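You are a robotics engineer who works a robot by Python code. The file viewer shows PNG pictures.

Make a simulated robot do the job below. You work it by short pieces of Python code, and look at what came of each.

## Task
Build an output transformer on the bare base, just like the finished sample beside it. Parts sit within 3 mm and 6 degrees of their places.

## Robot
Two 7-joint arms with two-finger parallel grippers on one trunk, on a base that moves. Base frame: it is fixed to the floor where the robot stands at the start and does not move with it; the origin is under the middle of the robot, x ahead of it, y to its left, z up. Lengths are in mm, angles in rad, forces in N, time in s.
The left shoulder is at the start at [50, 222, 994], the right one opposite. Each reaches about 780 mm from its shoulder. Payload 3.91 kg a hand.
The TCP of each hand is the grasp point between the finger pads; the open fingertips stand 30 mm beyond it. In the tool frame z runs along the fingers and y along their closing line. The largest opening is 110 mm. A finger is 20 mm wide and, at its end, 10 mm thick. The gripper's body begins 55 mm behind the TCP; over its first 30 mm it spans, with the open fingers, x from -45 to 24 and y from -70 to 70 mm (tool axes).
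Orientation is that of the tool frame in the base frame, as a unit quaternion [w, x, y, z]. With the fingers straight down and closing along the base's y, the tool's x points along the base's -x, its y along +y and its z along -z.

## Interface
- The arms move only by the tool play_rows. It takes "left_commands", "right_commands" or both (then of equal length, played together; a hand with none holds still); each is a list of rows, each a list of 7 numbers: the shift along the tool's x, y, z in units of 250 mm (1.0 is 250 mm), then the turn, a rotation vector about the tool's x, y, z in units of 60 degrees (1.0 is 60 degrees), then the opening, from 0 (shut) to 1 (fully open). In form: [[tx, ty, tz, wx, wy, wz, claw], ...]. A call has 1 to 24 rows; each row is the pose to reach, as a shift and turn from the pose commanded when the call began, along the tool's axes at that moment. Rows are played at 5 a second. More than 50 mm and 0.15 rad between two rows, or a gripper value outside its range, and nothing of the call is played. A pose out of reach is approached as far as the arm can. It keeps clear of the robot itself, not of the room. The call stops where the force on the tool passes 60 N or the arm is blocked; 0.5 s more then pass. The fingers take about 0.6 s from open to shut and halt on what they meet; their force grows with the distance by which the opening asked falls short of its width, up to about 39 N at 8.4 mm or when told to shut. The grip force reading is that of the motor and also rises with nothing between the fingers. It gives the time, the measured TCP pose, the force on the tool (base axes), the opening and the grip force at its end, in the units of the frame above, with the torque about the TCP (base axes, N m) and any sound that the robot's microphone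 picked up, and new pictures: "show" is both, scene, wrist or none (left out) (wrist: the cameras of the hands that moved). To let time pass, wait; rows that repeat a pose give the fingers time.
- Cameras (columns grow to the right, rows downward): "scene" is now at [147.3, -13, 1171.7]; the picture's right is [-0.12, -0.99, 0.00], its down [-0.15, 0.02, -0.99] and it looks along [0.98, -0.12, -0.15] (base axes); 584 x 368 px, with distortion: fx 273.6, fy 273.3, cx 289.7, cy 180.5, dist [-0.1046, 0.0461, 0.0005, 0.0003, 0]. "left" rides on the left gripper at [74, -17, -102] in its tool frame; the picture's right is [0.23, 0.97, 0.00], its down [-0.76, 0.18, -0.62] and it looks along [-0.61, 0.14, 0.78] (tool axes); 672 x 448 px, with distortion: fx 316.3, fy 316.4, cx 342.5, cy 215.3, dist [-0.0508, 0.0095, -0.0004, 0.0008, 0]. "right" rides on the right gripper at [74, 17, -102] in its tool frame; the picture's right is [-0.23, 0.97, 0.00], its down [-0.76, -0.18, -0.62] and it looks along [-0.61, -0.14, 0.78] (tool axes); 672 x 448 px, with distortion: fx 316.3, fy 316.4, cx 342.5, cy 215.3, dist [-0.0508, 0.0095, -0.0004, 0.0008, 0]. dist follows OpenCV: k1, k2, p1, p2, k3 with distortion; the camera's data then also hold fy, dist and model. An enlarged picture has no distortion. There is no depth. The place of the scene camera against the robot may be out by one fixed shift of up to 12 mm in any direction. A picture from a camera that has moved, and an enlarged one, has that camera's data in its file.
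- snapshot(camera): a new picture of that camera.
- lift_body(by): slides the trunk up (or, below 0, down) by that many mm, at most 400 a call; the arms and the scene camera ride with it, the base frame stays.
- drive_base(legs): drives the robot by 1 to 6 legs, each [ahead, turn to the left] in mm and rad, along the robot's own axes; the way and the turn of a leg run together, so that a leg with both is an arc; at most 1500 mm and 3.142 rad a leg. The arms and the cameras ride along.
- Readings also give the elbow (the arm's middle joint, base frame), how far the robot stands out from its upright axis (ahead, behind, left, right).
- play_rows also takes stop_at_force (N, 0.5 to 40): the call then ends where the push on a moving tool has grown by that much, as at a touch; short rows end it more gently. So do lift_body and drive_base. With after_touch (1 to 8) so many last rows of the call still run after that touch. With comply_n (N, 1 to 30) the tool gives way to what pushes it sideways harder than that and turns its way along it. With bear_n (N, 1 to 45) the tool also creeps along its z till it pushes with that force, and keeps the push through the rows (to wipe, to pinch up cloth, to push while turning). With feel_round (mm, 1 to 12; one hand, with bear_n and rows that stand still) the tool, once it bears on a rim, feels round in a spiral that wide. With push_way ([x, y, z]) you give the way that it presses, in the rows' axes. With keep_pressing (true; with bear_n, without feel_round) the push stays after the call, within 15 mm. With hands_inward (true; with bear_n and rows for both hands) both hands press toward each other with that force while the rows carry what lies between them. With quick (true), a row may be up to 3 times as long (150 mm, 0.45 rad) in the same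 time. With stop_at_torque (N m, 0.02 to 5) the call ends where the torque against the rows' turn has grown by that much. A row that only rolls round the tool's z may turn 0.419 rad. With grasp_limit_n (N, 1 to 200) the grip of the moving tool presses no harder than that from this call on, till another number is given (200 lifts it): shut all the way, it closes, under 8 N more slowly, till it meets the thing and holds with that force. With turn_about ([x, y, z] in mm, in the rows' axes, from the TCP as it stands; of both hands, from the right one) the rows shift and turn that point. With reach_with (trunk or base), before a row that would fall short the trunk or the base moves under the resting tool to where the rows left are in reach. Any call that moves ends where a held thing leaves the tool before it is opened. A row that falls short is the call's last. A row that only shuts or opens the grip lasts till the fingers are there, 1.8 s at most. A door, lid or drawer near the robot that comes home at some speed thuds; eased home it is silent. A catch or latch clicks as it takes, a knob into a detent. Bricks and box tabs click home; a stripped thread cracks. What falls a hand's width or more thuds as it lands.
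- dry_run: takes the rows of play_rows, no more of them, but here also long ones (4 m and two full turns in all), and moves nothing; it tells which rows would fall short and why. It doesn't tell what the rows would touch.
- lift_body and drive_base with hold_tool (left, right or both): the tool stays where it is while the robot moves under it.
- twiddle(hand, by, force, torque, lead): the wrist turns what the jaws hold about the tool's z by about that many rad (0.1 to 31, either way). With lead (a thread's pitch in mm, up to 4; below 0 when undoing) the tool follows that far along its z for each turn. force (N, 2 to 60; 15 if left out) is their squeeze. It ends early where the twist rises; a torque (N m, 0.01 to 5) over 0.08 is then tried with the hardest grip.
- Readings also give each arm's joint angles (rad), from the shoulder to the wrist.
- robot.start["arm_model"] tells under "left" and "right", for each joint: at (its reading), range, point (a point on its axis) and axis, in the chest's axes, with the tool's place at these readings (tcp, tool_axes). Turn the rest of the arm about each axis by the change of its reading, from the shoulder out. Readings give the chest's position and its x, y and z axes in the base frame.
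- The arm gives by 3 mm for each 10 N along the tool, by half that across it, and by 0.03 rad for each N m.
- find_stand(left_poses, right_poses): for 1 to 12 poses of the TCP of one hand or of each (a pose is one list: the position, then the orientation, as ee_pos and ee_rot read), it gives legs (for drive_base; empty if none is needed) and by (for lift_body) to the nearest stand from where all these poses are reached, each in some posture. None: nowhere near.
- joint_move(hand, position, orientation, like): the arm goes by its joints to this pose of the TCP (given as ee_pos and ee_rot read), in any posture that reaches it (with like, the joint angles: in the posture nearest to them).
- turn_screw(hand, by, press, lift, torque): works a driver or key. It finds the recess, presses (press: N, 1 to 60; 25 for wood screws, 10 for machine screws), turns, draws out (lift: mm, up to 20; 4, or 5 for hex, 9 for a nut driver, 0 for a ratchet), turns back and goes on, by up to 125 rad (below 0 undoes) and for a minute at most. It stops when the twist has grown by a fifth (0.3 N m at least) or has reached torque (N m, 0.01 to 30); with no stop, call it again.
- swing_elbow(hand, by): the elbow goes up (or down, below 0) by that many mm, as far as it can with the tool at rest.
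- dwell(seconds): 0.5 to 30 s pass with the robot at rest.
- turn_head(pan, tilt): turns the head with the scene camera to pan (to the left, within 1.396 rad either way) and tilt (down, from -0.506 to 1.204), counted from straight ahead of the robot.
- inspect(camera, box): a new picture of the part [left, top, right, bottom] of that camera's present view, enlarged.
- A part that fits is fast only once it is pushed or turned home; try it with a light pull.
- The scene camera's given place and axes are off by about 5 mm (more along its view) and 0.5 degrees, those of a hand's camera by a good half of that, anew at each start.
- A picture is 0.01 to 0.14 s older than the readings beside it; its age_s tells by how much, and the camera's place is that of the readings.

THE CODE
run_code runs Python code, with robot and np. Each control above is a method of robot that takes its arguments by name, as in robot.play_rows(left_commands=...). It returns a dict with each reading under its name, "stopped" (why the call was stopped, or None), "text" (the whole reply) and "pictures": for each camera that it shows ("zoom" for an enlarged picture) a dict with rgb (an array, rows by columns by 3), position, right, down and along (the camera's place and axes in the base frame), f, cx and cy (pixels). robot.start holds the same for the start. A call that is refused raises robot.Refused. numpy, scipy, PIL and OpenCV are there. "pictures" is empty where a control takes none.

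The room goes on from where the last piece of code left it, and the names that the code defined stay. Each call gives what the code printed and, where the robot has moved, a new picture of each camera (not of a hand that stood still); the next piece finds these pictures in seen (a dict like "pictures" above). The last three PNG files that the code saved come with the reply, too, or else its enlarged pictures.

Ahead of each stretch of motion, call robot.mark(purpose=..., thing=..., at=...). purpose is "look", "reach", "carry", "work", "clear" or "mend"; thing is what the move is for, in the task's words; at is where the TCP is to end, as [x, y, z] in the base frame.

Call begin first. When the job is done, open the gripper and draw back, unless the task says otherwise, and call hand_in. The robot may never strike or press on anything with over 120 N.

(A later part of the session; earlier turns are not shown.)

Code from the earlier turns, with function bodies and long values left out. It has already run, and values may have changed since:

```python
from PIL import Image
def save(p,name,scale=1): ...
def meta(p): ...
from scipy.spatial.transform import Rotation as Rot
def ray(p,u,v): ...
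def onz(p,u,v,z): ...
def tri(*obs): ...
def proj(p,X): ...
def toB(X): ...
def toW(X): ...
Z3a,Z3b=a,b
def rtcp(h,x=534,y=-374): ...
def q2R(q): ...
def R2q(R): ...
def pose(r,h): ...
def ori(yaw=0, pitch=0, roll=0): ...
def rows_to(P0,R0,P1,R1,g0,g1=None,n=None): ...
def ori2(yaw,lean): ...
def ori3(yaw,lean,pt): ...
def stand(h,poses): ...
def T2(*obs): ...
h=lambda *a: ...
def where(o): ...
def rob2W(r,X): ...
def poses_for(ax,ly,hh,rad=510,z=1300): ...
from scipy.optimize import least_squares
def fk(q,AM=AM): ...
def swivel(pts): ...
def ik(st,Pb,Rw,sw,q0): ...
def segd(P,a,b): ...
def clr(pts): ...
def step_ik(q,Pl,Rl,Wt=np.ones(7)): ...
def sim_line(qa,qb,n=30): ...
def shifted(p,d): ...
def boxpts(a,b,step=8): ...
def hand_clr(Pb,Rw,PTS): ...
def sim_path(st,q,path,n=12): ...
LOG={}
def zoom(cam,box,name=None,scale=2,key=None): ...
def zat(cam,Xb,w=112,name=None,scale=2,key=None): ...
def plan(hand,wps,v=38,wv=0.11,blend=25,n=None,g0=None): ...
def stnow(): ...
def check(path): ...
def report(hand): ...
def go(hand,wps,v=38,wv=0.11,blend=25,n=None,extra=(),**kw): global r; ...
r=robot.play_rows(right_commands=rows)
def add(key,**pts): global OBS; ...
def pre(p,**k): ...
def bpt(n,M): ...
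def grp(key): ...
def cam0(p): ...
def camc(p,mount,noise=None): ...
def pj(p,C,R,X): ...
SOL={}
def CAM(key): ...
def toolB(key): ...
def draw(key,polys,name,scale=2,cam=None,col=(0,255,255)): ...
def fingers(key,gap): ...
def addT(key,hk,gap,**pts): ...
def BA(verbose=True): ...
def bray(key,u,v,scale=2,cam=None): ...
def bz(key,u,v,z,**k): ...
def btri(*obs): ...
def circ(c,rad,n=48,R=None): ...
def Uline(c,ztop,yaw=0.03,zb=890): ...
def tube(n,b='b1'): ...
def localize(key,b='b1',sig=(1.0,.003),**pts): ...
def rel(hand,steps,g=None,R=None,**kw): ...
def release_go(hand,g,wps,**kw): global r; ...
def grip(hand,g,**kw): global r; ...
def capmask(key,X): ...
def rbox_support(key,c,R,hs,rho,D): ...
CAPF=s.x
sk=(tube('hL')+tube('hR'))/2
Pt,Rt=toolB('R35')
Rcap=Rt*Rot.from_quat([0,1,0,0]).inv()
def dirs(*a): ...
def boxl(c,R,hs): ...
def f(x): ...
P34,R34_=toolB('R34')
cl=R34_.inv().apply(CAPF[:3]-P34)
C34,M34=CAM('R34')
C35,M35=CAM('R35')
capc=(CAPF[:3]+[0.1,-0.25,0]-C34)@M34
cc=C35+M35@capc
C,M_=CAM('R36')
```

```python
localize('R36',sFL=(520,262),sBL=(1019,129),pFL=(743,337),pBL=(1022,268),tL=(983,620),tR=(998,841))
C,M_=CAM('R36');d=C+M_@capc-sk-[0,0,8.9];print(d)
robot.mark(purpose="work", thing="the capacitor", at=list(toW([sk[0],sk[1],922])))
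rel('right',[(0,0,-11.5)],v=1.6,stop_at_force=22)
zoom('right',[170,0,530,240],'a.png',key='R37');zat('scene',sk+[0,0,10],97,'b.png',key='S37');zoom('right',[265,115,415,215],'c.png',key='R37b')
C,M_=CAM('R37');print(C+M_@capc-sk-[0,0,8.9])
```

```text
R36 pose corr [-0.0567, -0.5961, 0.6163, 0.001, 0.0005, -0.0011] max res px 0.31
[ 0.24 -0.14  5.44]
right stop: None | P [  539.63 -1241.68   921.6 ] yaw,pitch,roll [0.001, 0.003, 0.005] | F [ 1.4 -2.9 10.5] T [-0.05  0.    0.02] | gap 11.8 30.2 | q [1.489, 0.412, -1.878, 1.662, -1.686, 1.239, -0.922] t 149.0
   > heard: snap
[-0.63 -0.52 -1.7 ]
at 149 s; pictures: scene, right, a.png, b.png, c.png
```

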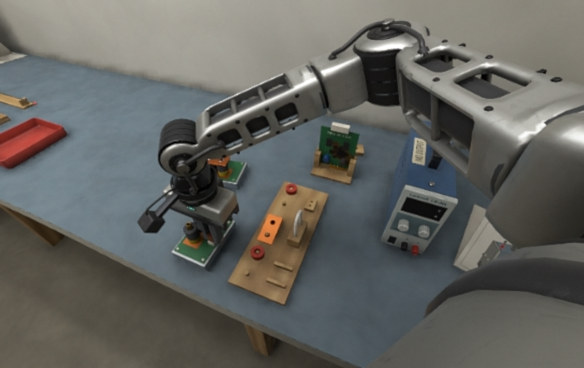

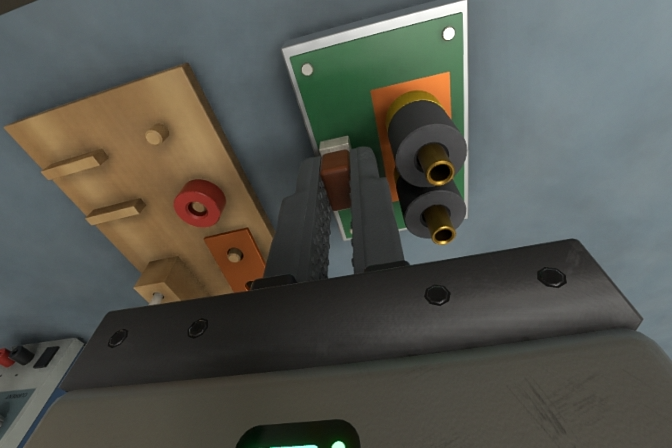

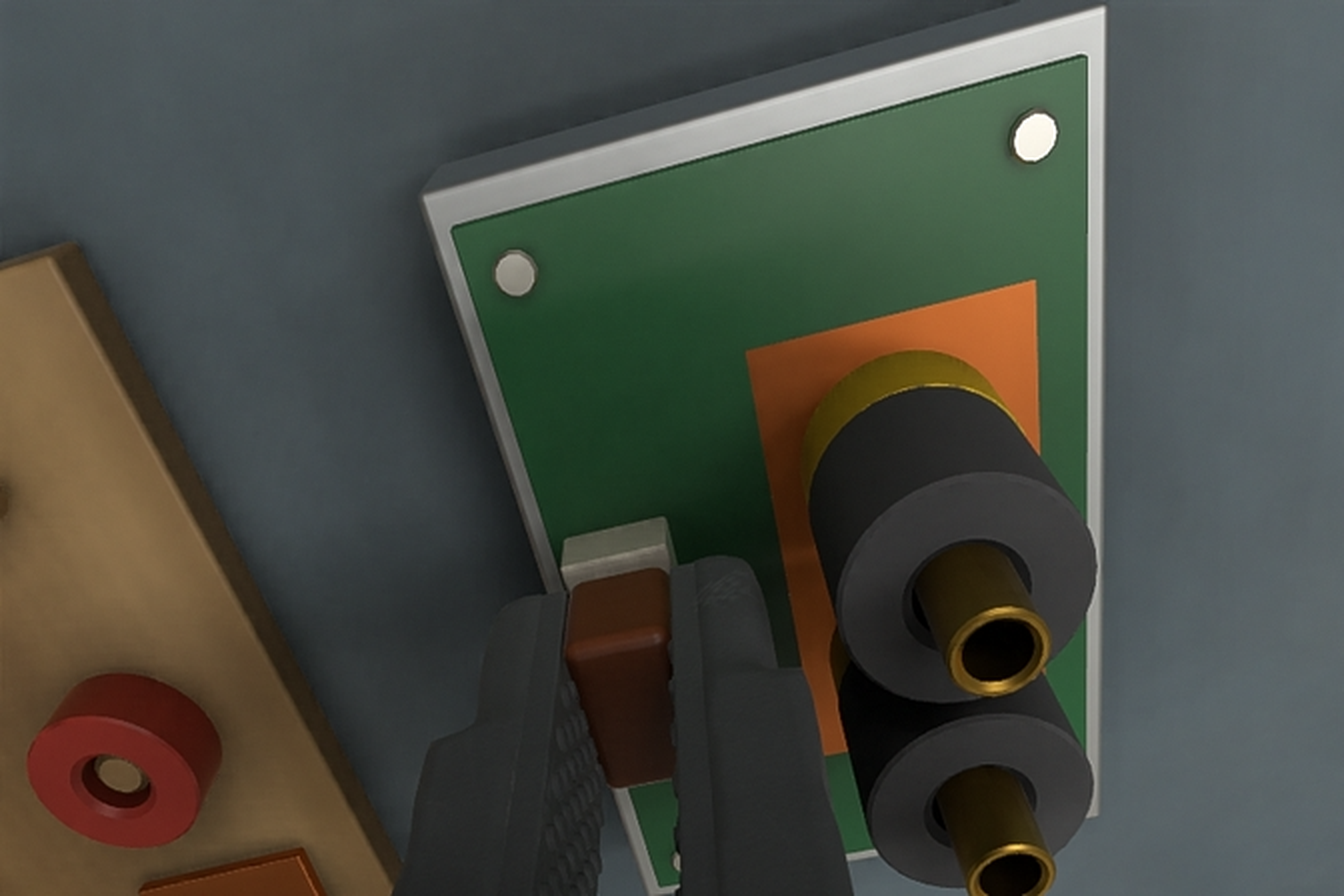

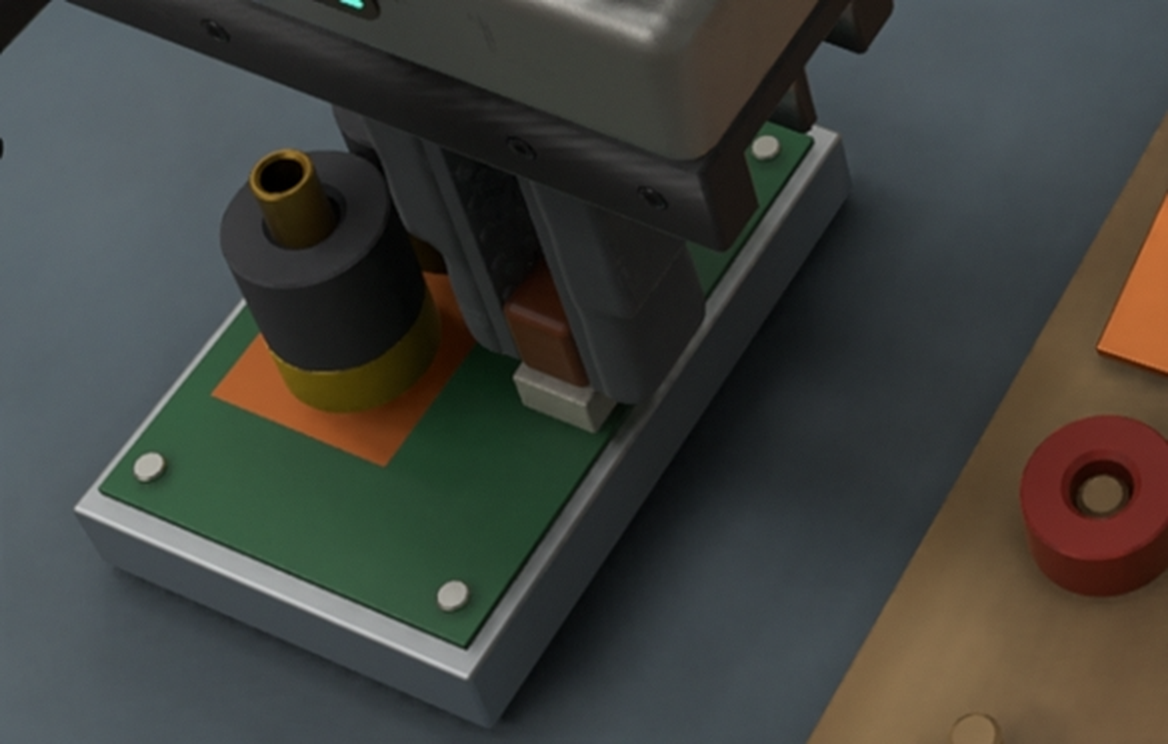

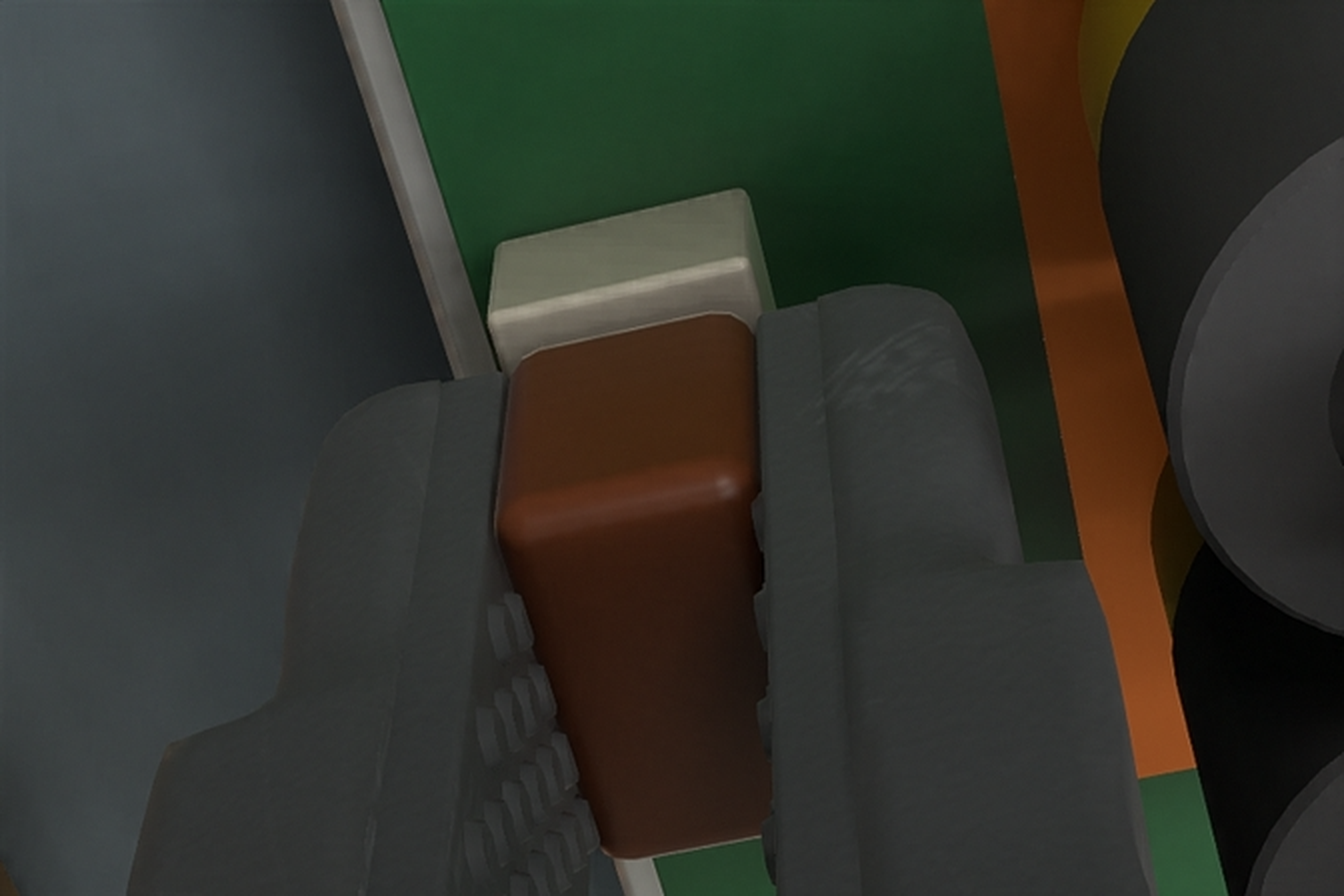

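```python
localize('R37',sFL=(515,273),sBL=(1034,137),pFL=(746,351),pBL=(1036,280),tL=(997,650))
C,M_=CAM('R37');print(C+M_@capc-sk-[0,0,8.9])
rel('right',[(0,0,7.3)],n=3)
zoom('right',[265,115,415,215],'c.png',key='R38b');
```

```text
R37 pose corr [1.2089, 0.5288, 1.0744, -0.0006, 0.0022, 0.0013] max res px 0.4
[ 0.52 -0.01 -0.62]
right stop: None | P [  539.28 -1242.06   921.7 ] yaw,pitch,roll [0.001, 0.003, 0.005] | F [ 0.3  2.2 -4.1] T [ 0.05 -0.04 -0.07] | gap 11.8 30.9 | q [1.491, 0.414, -1.878, 1.669, -1.688, 1.241, -0.915] t 149.8
at 150 s; pictures: scene, c.png
```

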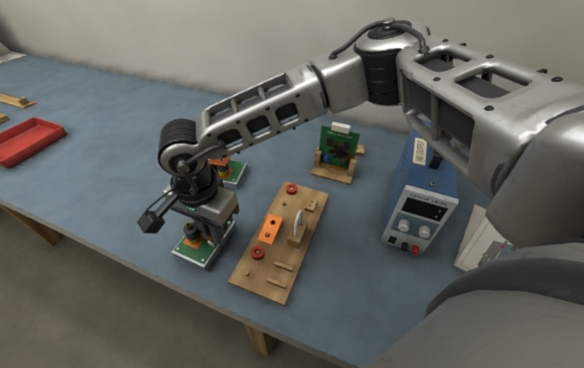

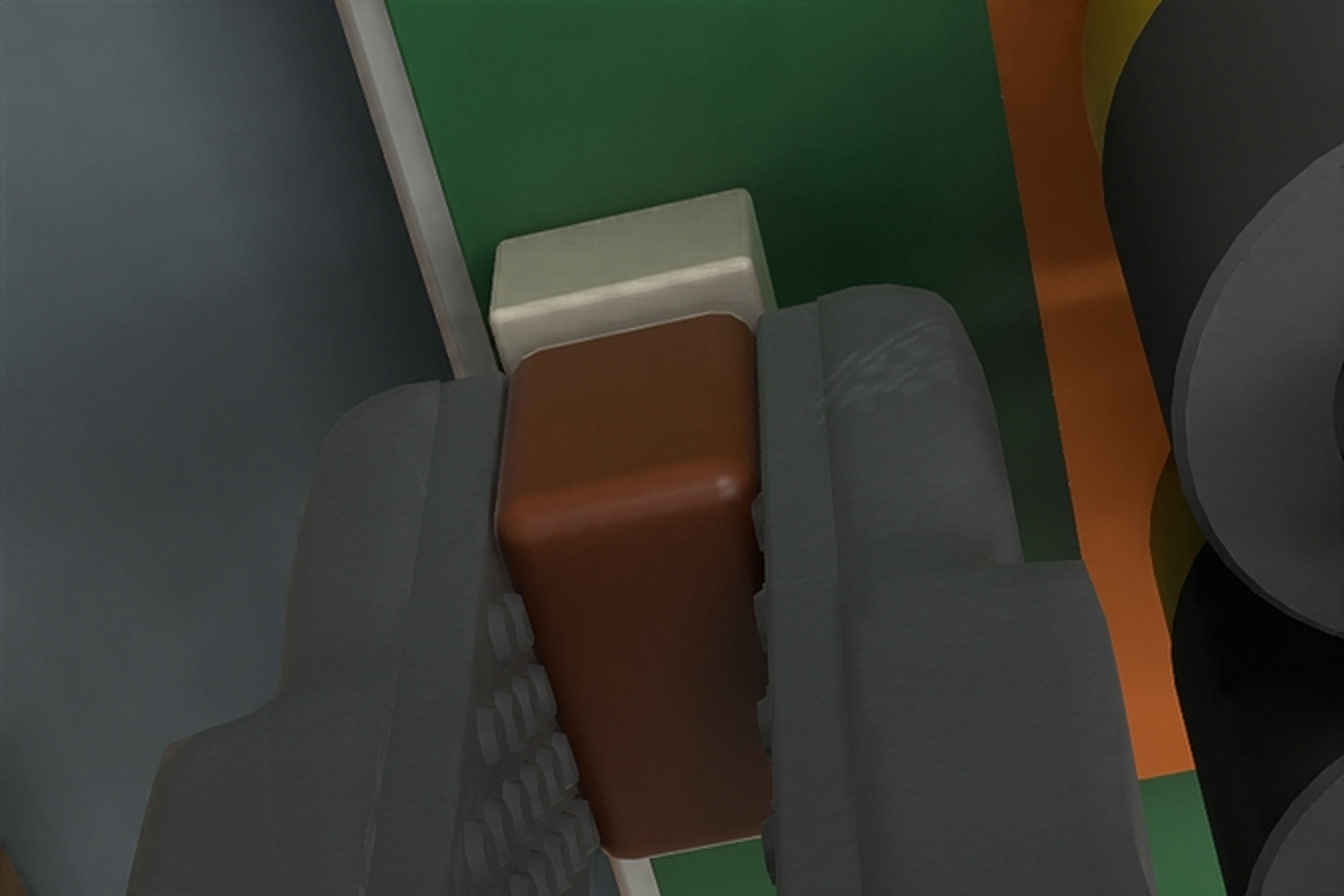

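```python
def bright(a,g=0.55): return (255*(a/255.)**g).astype(np.uint8)
p=LOG['R23pl'];Image.fromarray(bright(p['rgb'])).resize((1344,896),Image.LANCZOS).save('a.png')
p=LOG['R19u'];Image.fromarray(bright(p['rgb'][20:180,420:660])).resize((1200,800),Image.LANCZOS).save('b.png')
Image.fromarray(bright(Z3b['rgb'][200:290,180:330])).resize((1200,720),Image.LANCZOS).save('c.png')
```

```text
at 150 s; pictures: a.png, b.png, c.png
```

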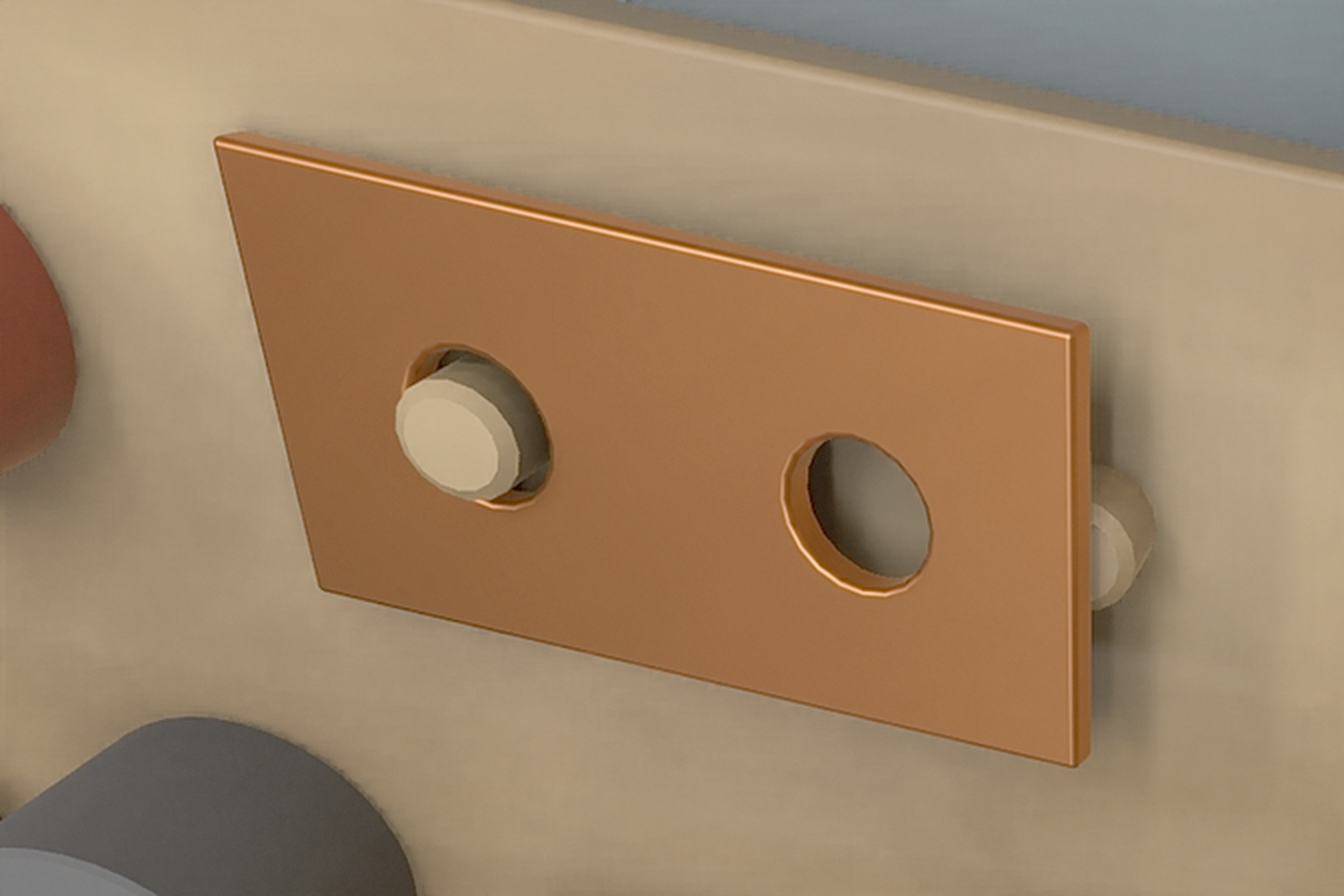

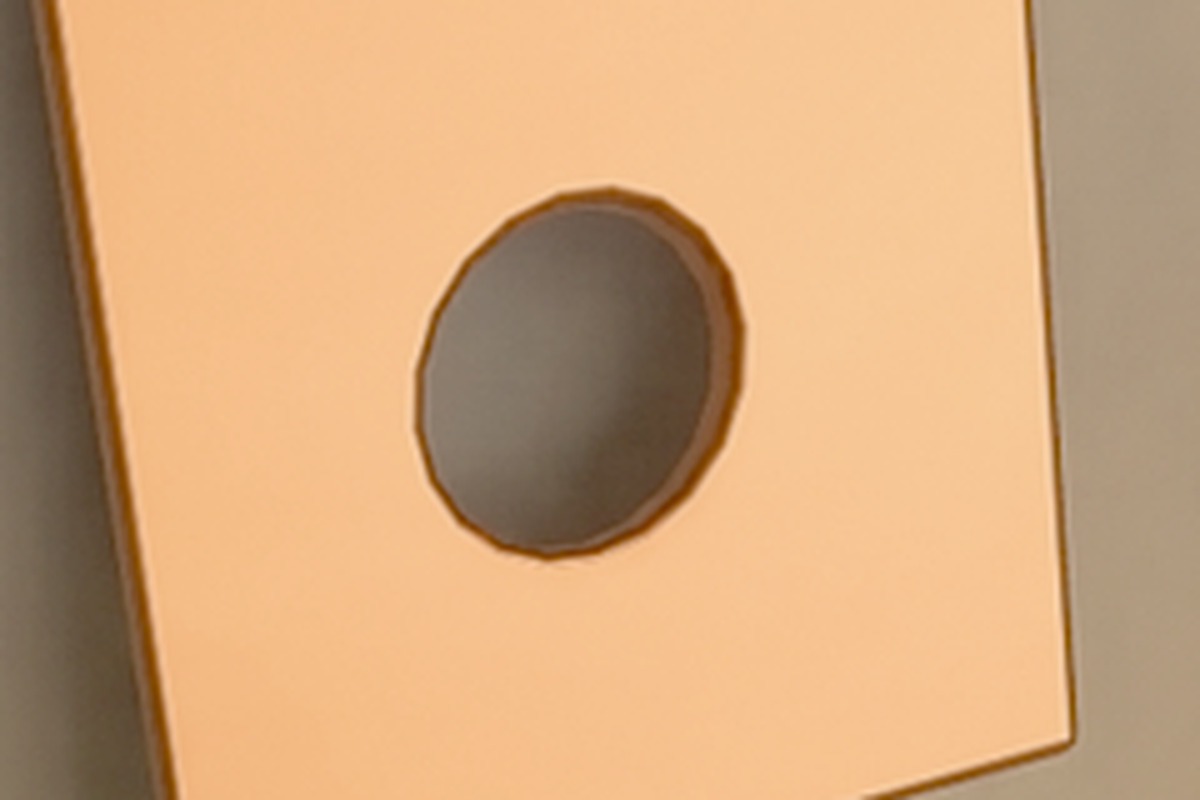

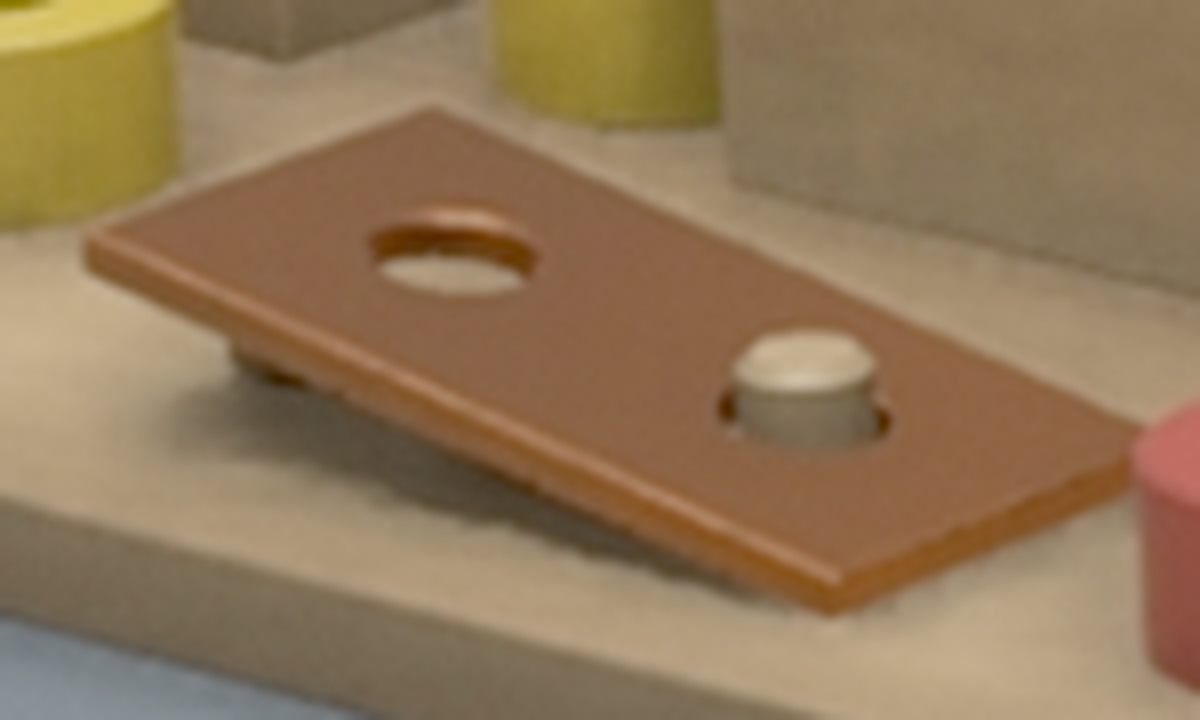

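```python
add('R23pl',plNL=(214,141),plNR=(319,589),plFL=(1073,333),plFR=(1076,767),plHF=(857,514),peg4=(449,434))
BA(['plNL','plNR','plFL','plFR','plHF','b1'])
PC=np.array([SOL[k] for k in('plNL','plNR','plFL','plFR')]);pc=PC.mean(0);ex=(PC[2]+PC[3]-PC[0]-PC[1])/2;ey=(PC[0]+PC[2]-PC[1]-PC[3])/2
yawp=np.arctan2(ex[1],ex[0]);tiltp=np.arctan2(ex[2],np.hypot(*ex[:2]));print(pc,np.linalg.norm(ex),np.linalg.norm(ey),yawp,tiltp,ey)
P=toB(r['right_ee_pos'])
robot.mark(purpose="clear", thing="the capacitor", at=list(toW(P+[0,-2,36])))
release_go('right',17,[(P+[0,-0.5,16],ori(),17),(P+[0,-3,36],ori(),17)],n=3,blend=3)
Rp=ori(yawp,tiltp);nz=-toB(Rp.apply([0,0,1]))
Tp=pc+nz*(30-5.5)
robot.mark(purpose="reach", thing="the copper plate", at=list(toW(Tp)))
go('right',[((565,-1280,970),ori(yawp/2,tiltp/2),30),(Tp+nz*55,Rp,42),(Tp+nz*35,Rp,42)],v=26,blend=10)
zoom('right',[205,20,505,220],'a.png',key='R39')
smp=btri(('R13sample',750,571),('R13sample',750,571.01)) if False else None
zoom('scene',[190,140,240,172],'b.png',key='S39s');zat('scene',sk+[0,10,15],97,'c.png',key='S39');
```

```text
rms px 0.34 worst [(('R18c', 'plNL'), [-1.3, 0.4]), (('R13parts', 'peg4'), [1.1, -0.4]), (('S33', 'chNR'), [-0.1, 1.1]), (('R18f2', 'tool'), [1.1, 0.4])]
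plNL [578.94, -1311.16, 868.73]
plNR [580.37, -1342.36, 869.33]
plFL [639.51, -1308.73, 879.43]
plFR [640.79, -1340.16, 879.68]
plHF [624.03, -1324.99, 876.95]
b1 [540.3406, -1214.6941, 879.8931, 0.0009]
[  609.9  -1325.6    874.29] 61.44959612316497 31.346402823575826 0.038321108306187894 0.17206286714695682 [-1.36 31.31 -0.43]
right stop: None | P [  539.56 -1242.96   959.1 ] yaw,pitch,roll [-0.004, -0.004, -0.007] | F [-0.2  0.3 -0.3] T [0.04 0.03 0.02] | gap 16.7 0.0 | q [1.555, 0.438, -1.833, 1.712, -1.616, 1.311, -0.92] t 151.8
right stop: None | P [  598.81 -1328.44   933.6 ] yaw,pitch,roll [0.035, 0.176, 0.001] | F [-0.  -0.6  0. ] T [-0.02  0.01  0.  ] | gap 41.8 0.1 | q [1.569, 0.695, -1.976, 2.0, -1.892, 1.316, -0.857] t 153.5
at 154 s; pictures: scene, right, a.png, b.png, c.png
```

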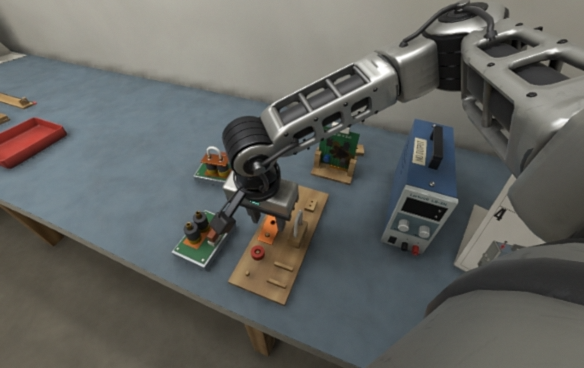

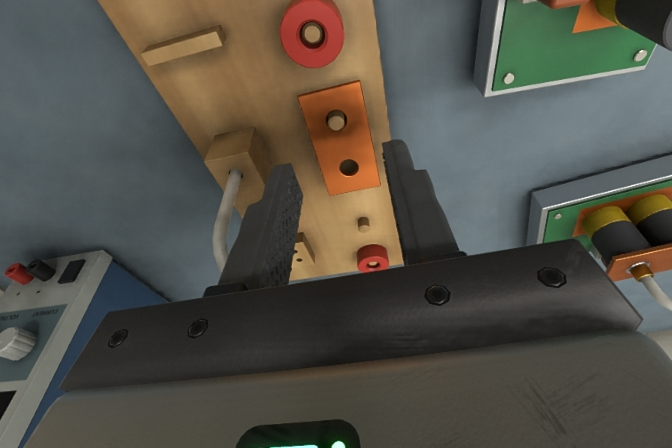

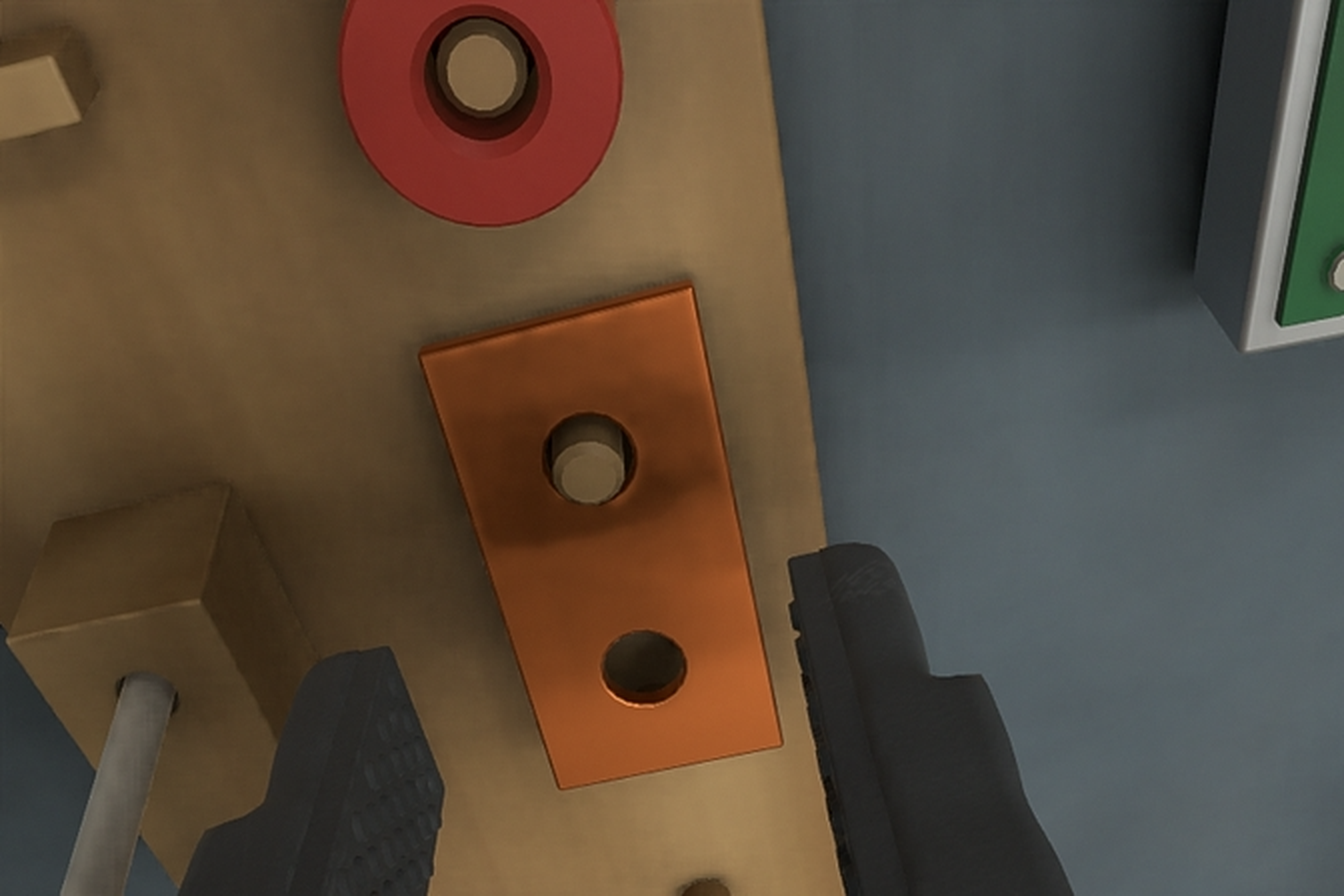

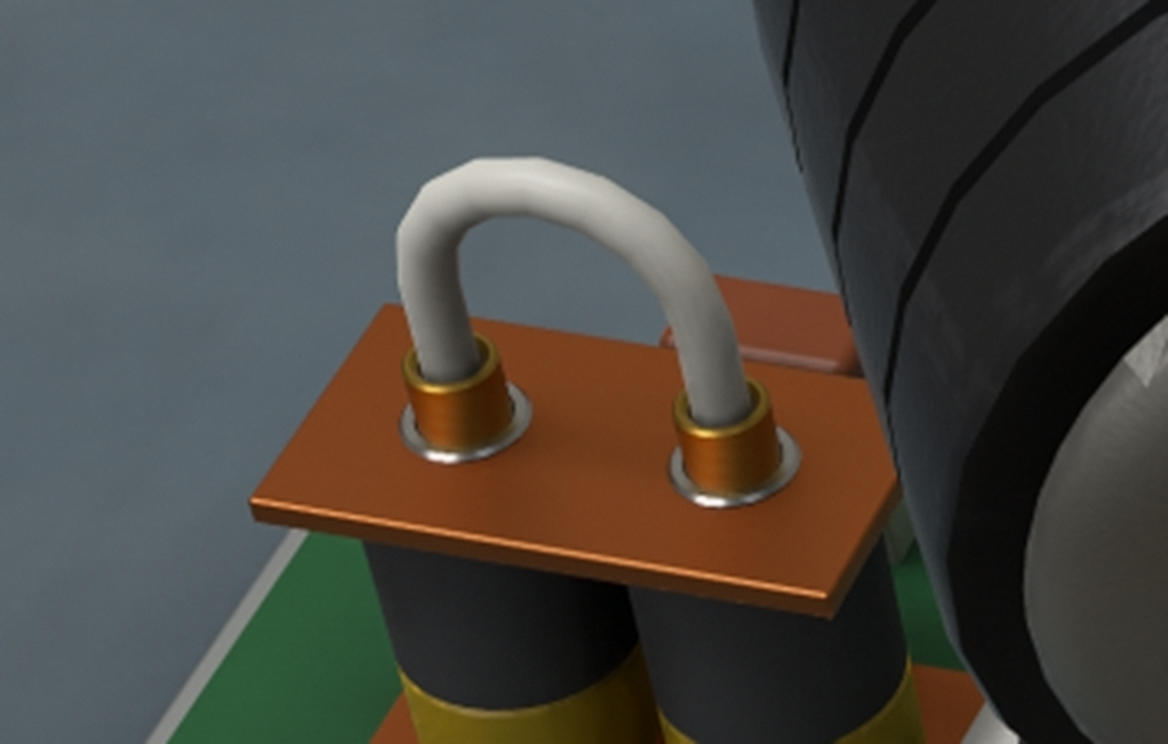

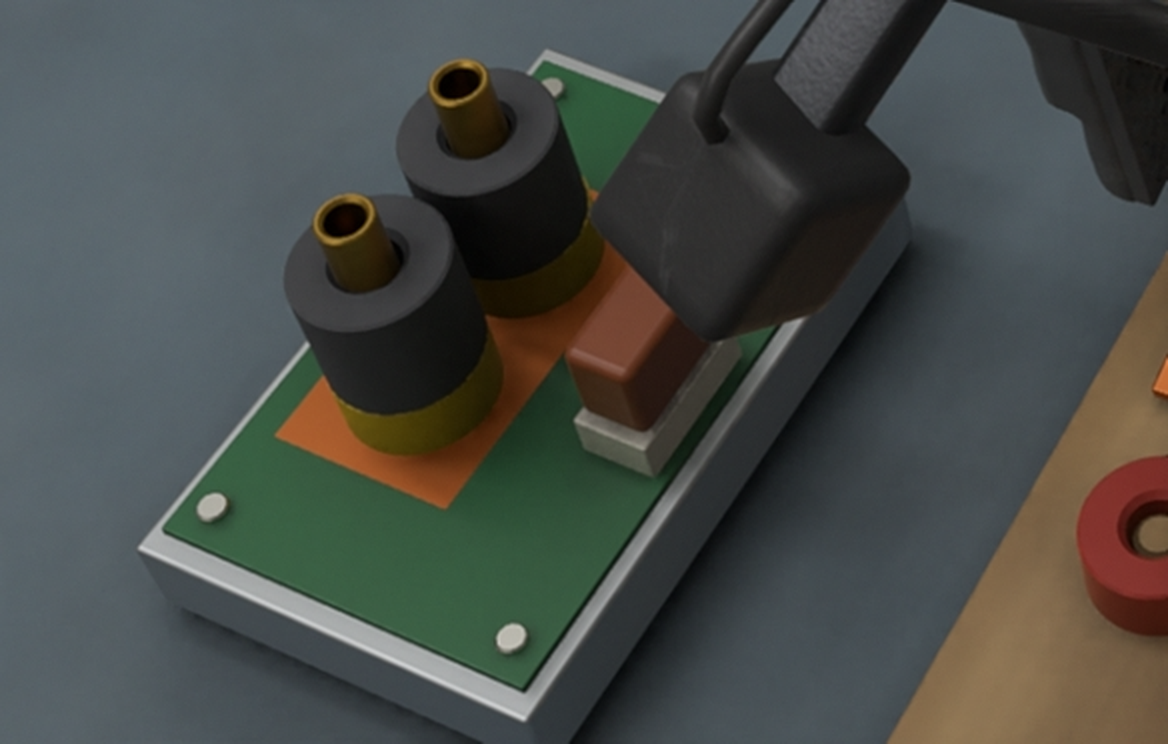

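```python
z=zoom('right',[612,248,672,288]);Image.fromarray(bright(z['rgb'],0.7)).resize((1344,896),Image.LANCZOS).save('a.png')
z=zoom('right',[326,152,371,182]);Image.fromarray(bright(z['rgb'])).resize((1344,896),Image.LANCZOS).save('b.png')
z=zoom('left',[138,78,186,110]);Image.fromarray(bright(z['rgb'],0.7)).resize((1344,896),Image.LANCZOS).save('c.png')
```

```text
at 154 s; pictures: a.png, b.png, c.png
```

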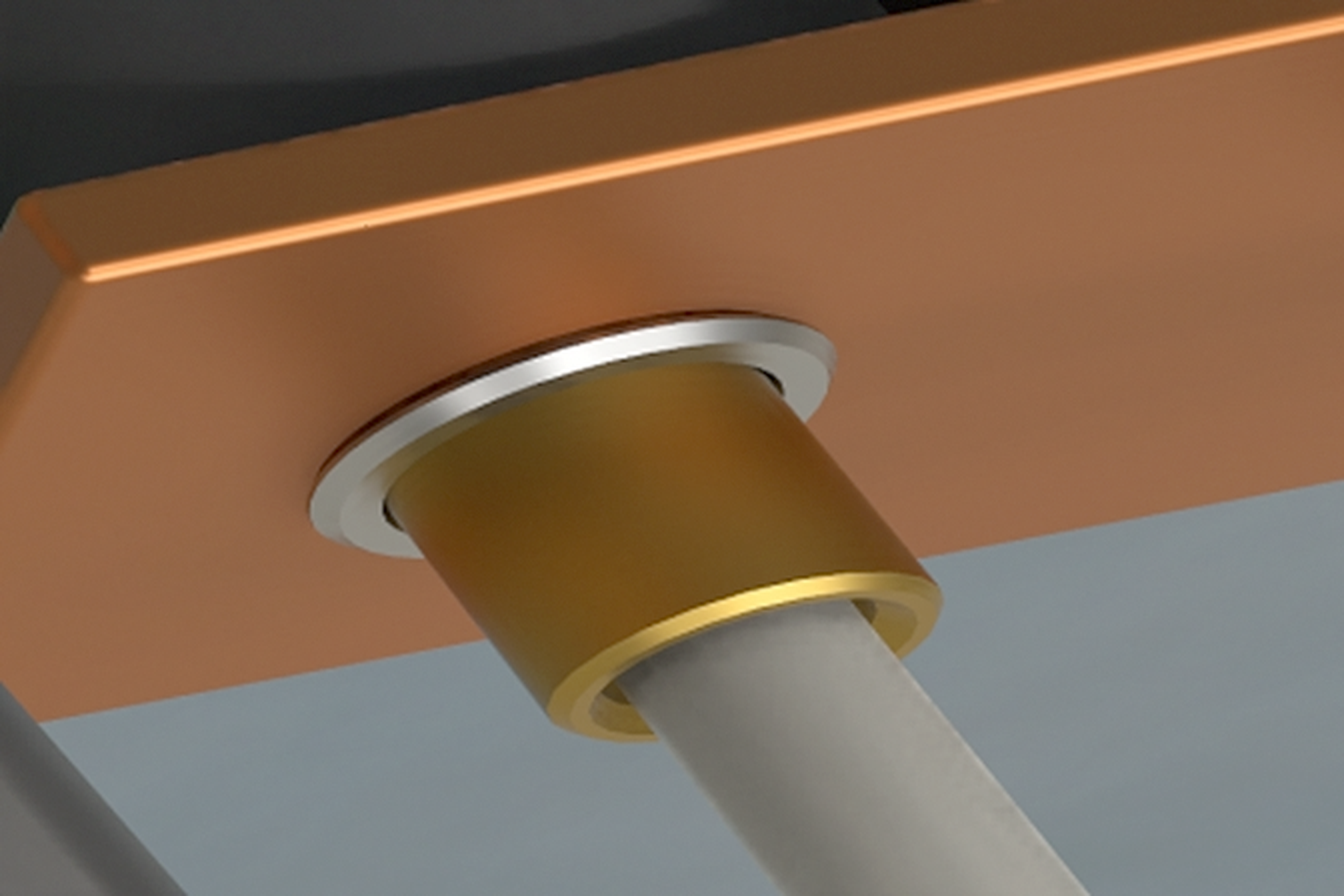

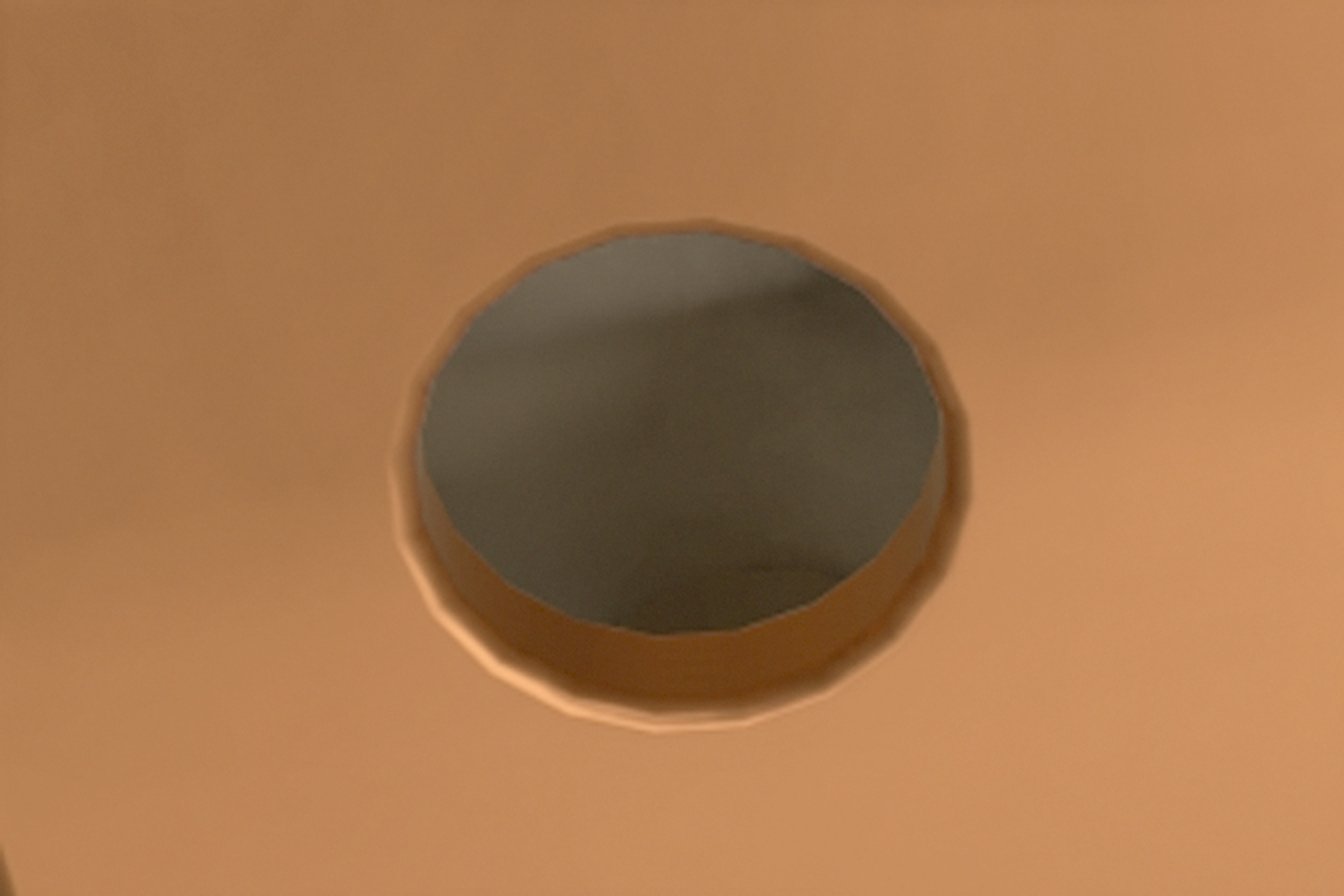

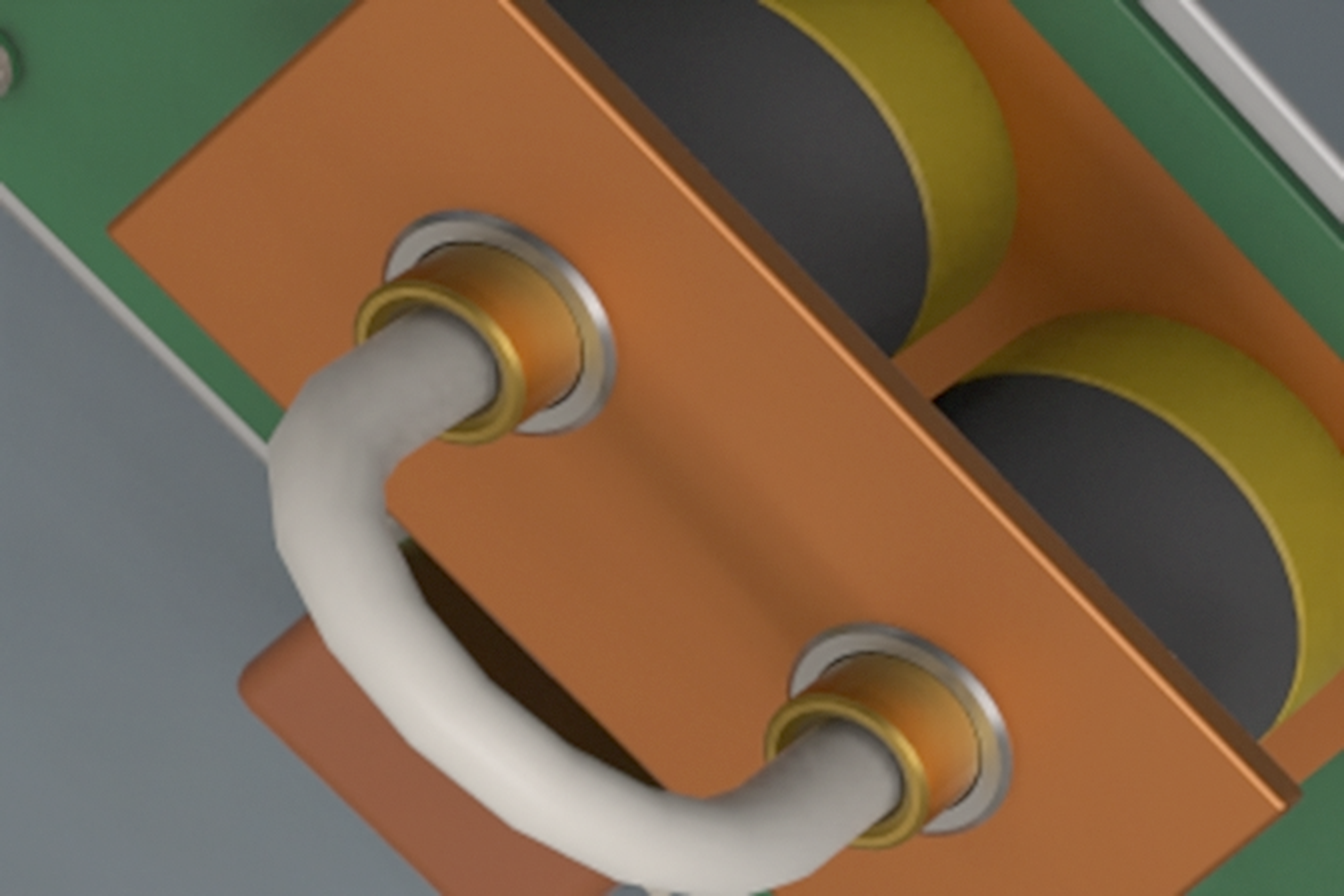

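```python
C18,M18=CAM('R18');P18,R18_=toolB('R18');tc=(P18-C18)@M18
Rrel=Rot.concatenate([Rot.from_matrix(CAM(k)[1]).inv()*toolB(k)[1] for k in ['R18','R19','R21','R22','R25','R26','R28','R29','R31','R32','R33','R34','R35','R36','R39']]).mean()
def toolC(key): C,M=CAM(key);return C+M@tc,Rot.from_matrix(M)*Rrel
def locp(key,sig=(1.0,.003),**pts):
    add(key,**pts);p=LOG[key];m=SOL['m'+p['cam']];X=np.array([SOL[n] for n in pts]);U=(np.array(list(pts.values()))-.5)/2
    s=least_squares(lambda n:np.r_[((pj(p,*camc(p,m,n),X)-U)/.6).ravel(),n/([sig[0]]*3+[sig[1]]*3)],np.zeros(6),x_scale='jac')
    SOL[grp(key)]=s.x;print(key,'pose corr',s.x.round(4).tolist(),'max res px',(np.abs(s.fun[:-6]).max()*.6).round(2))
locp('R39',plNL=(694,287),plNR=(419,355),plFL=(783,746),plFR=(559,790),plHF=(644,669),redpeg=(483,72),peg4=(588,473))
Pn,Rn=toolC('R39');Tp=pc+nz*(30-4.5)+2*ex/np.linalg.norm(ex);d=Tp-Pn;print(Pn,Tp,d)
rel('right',[d],R=Rp,v=16,extra=(10,),grasp_limit_n=20)
zoom('right',[205,60,505,260],'c.png',key='R40')
assert 28<r['right_finger_gap']<33.5
```

```text
R39 pose corr [-0.8564, 0.2307, -0.8762, -0.0018, -0.0018, 0.0025] max res px 1.65
[  599.02 -1327.03   931.09] [  607.51 -1325.7    899.76] [  8.49   1.34 -31.33]
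right stop: None | P [  607.44 -1325.4    901.  ] yaw,pitch,roll [0.043, 0.17, -0.002] | F [-0.3  0.5  1. ] T [-0.02 -0.02  0.02] | gap 31.5 17.7 | q [1.517, 0.677, -2.021, 1.927, -1.937, 1.243, -0.885] t 155.6
at 156 s; pictures: scene, right, c.png
```

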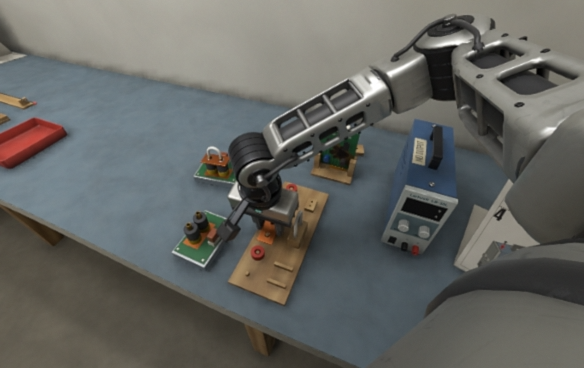

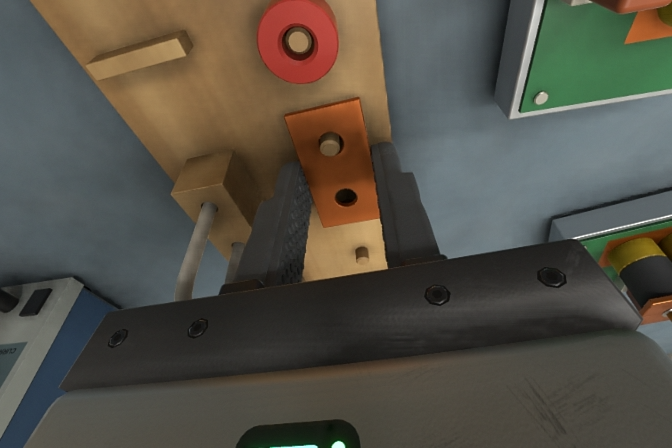

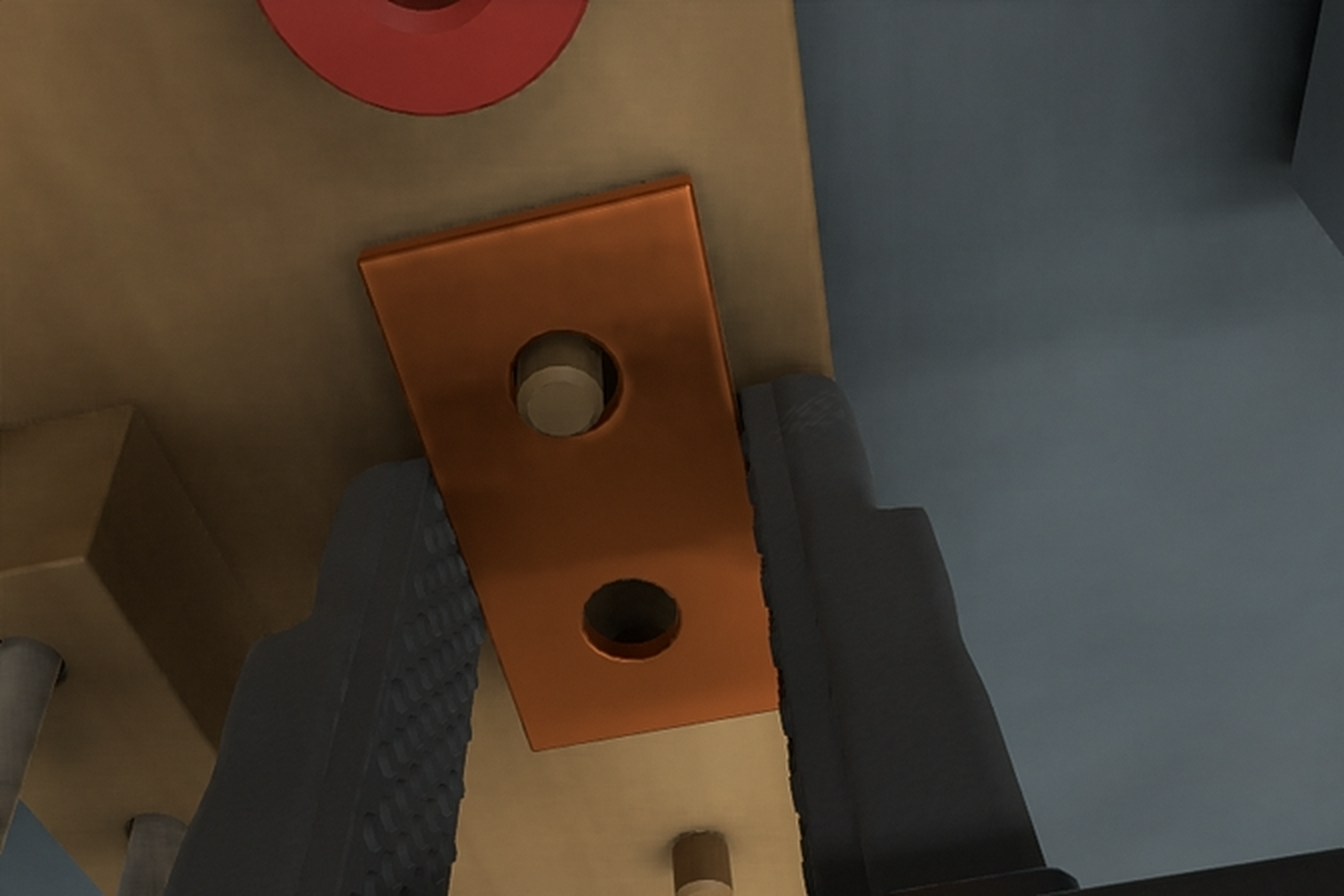

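```python
Pgr=toB(r['right_ee_pos']);tm=(tube('tL')+tube('tR'))/2
robot.mark(purpose="carry", thing="the copper plate", at=list(toW([tm[0]+2,tm[1],945])))
go('right',[(Pgr+[0,0,30],Rp,10),(Pgr+[-12,25,72],ori(yawp*.6,tiltp*.6),10),((tm[0]+7,tm[1]-9,980),ori(),10),((tm[0]+2,tm[1],964),ori(),10)],v=22,blend=8)
zoom('right',[170,0,530,240],'a.png',key='R41');zat('scene',tm-[0,0,15],97,'b.png',key='S41');zoom('right',[235,90,445,230],'c.png',key='R41b');
```

```text
right stop: None | P [  542.98 -1202.44   965.1 ] yaw,pitch,roll [-0.002, 0.0, 0.004] | F [ 0.1 -0.3 -0.3] T [-0.01 -0.02  0.  ] | gap 31.1 17.3 | q [1.557, 0.335, -1.817, 1.527, -1.576, 1.316, -1.007] t 158.5
at 158 s; pictures: scene, right, a.png, b.png, c.png
```

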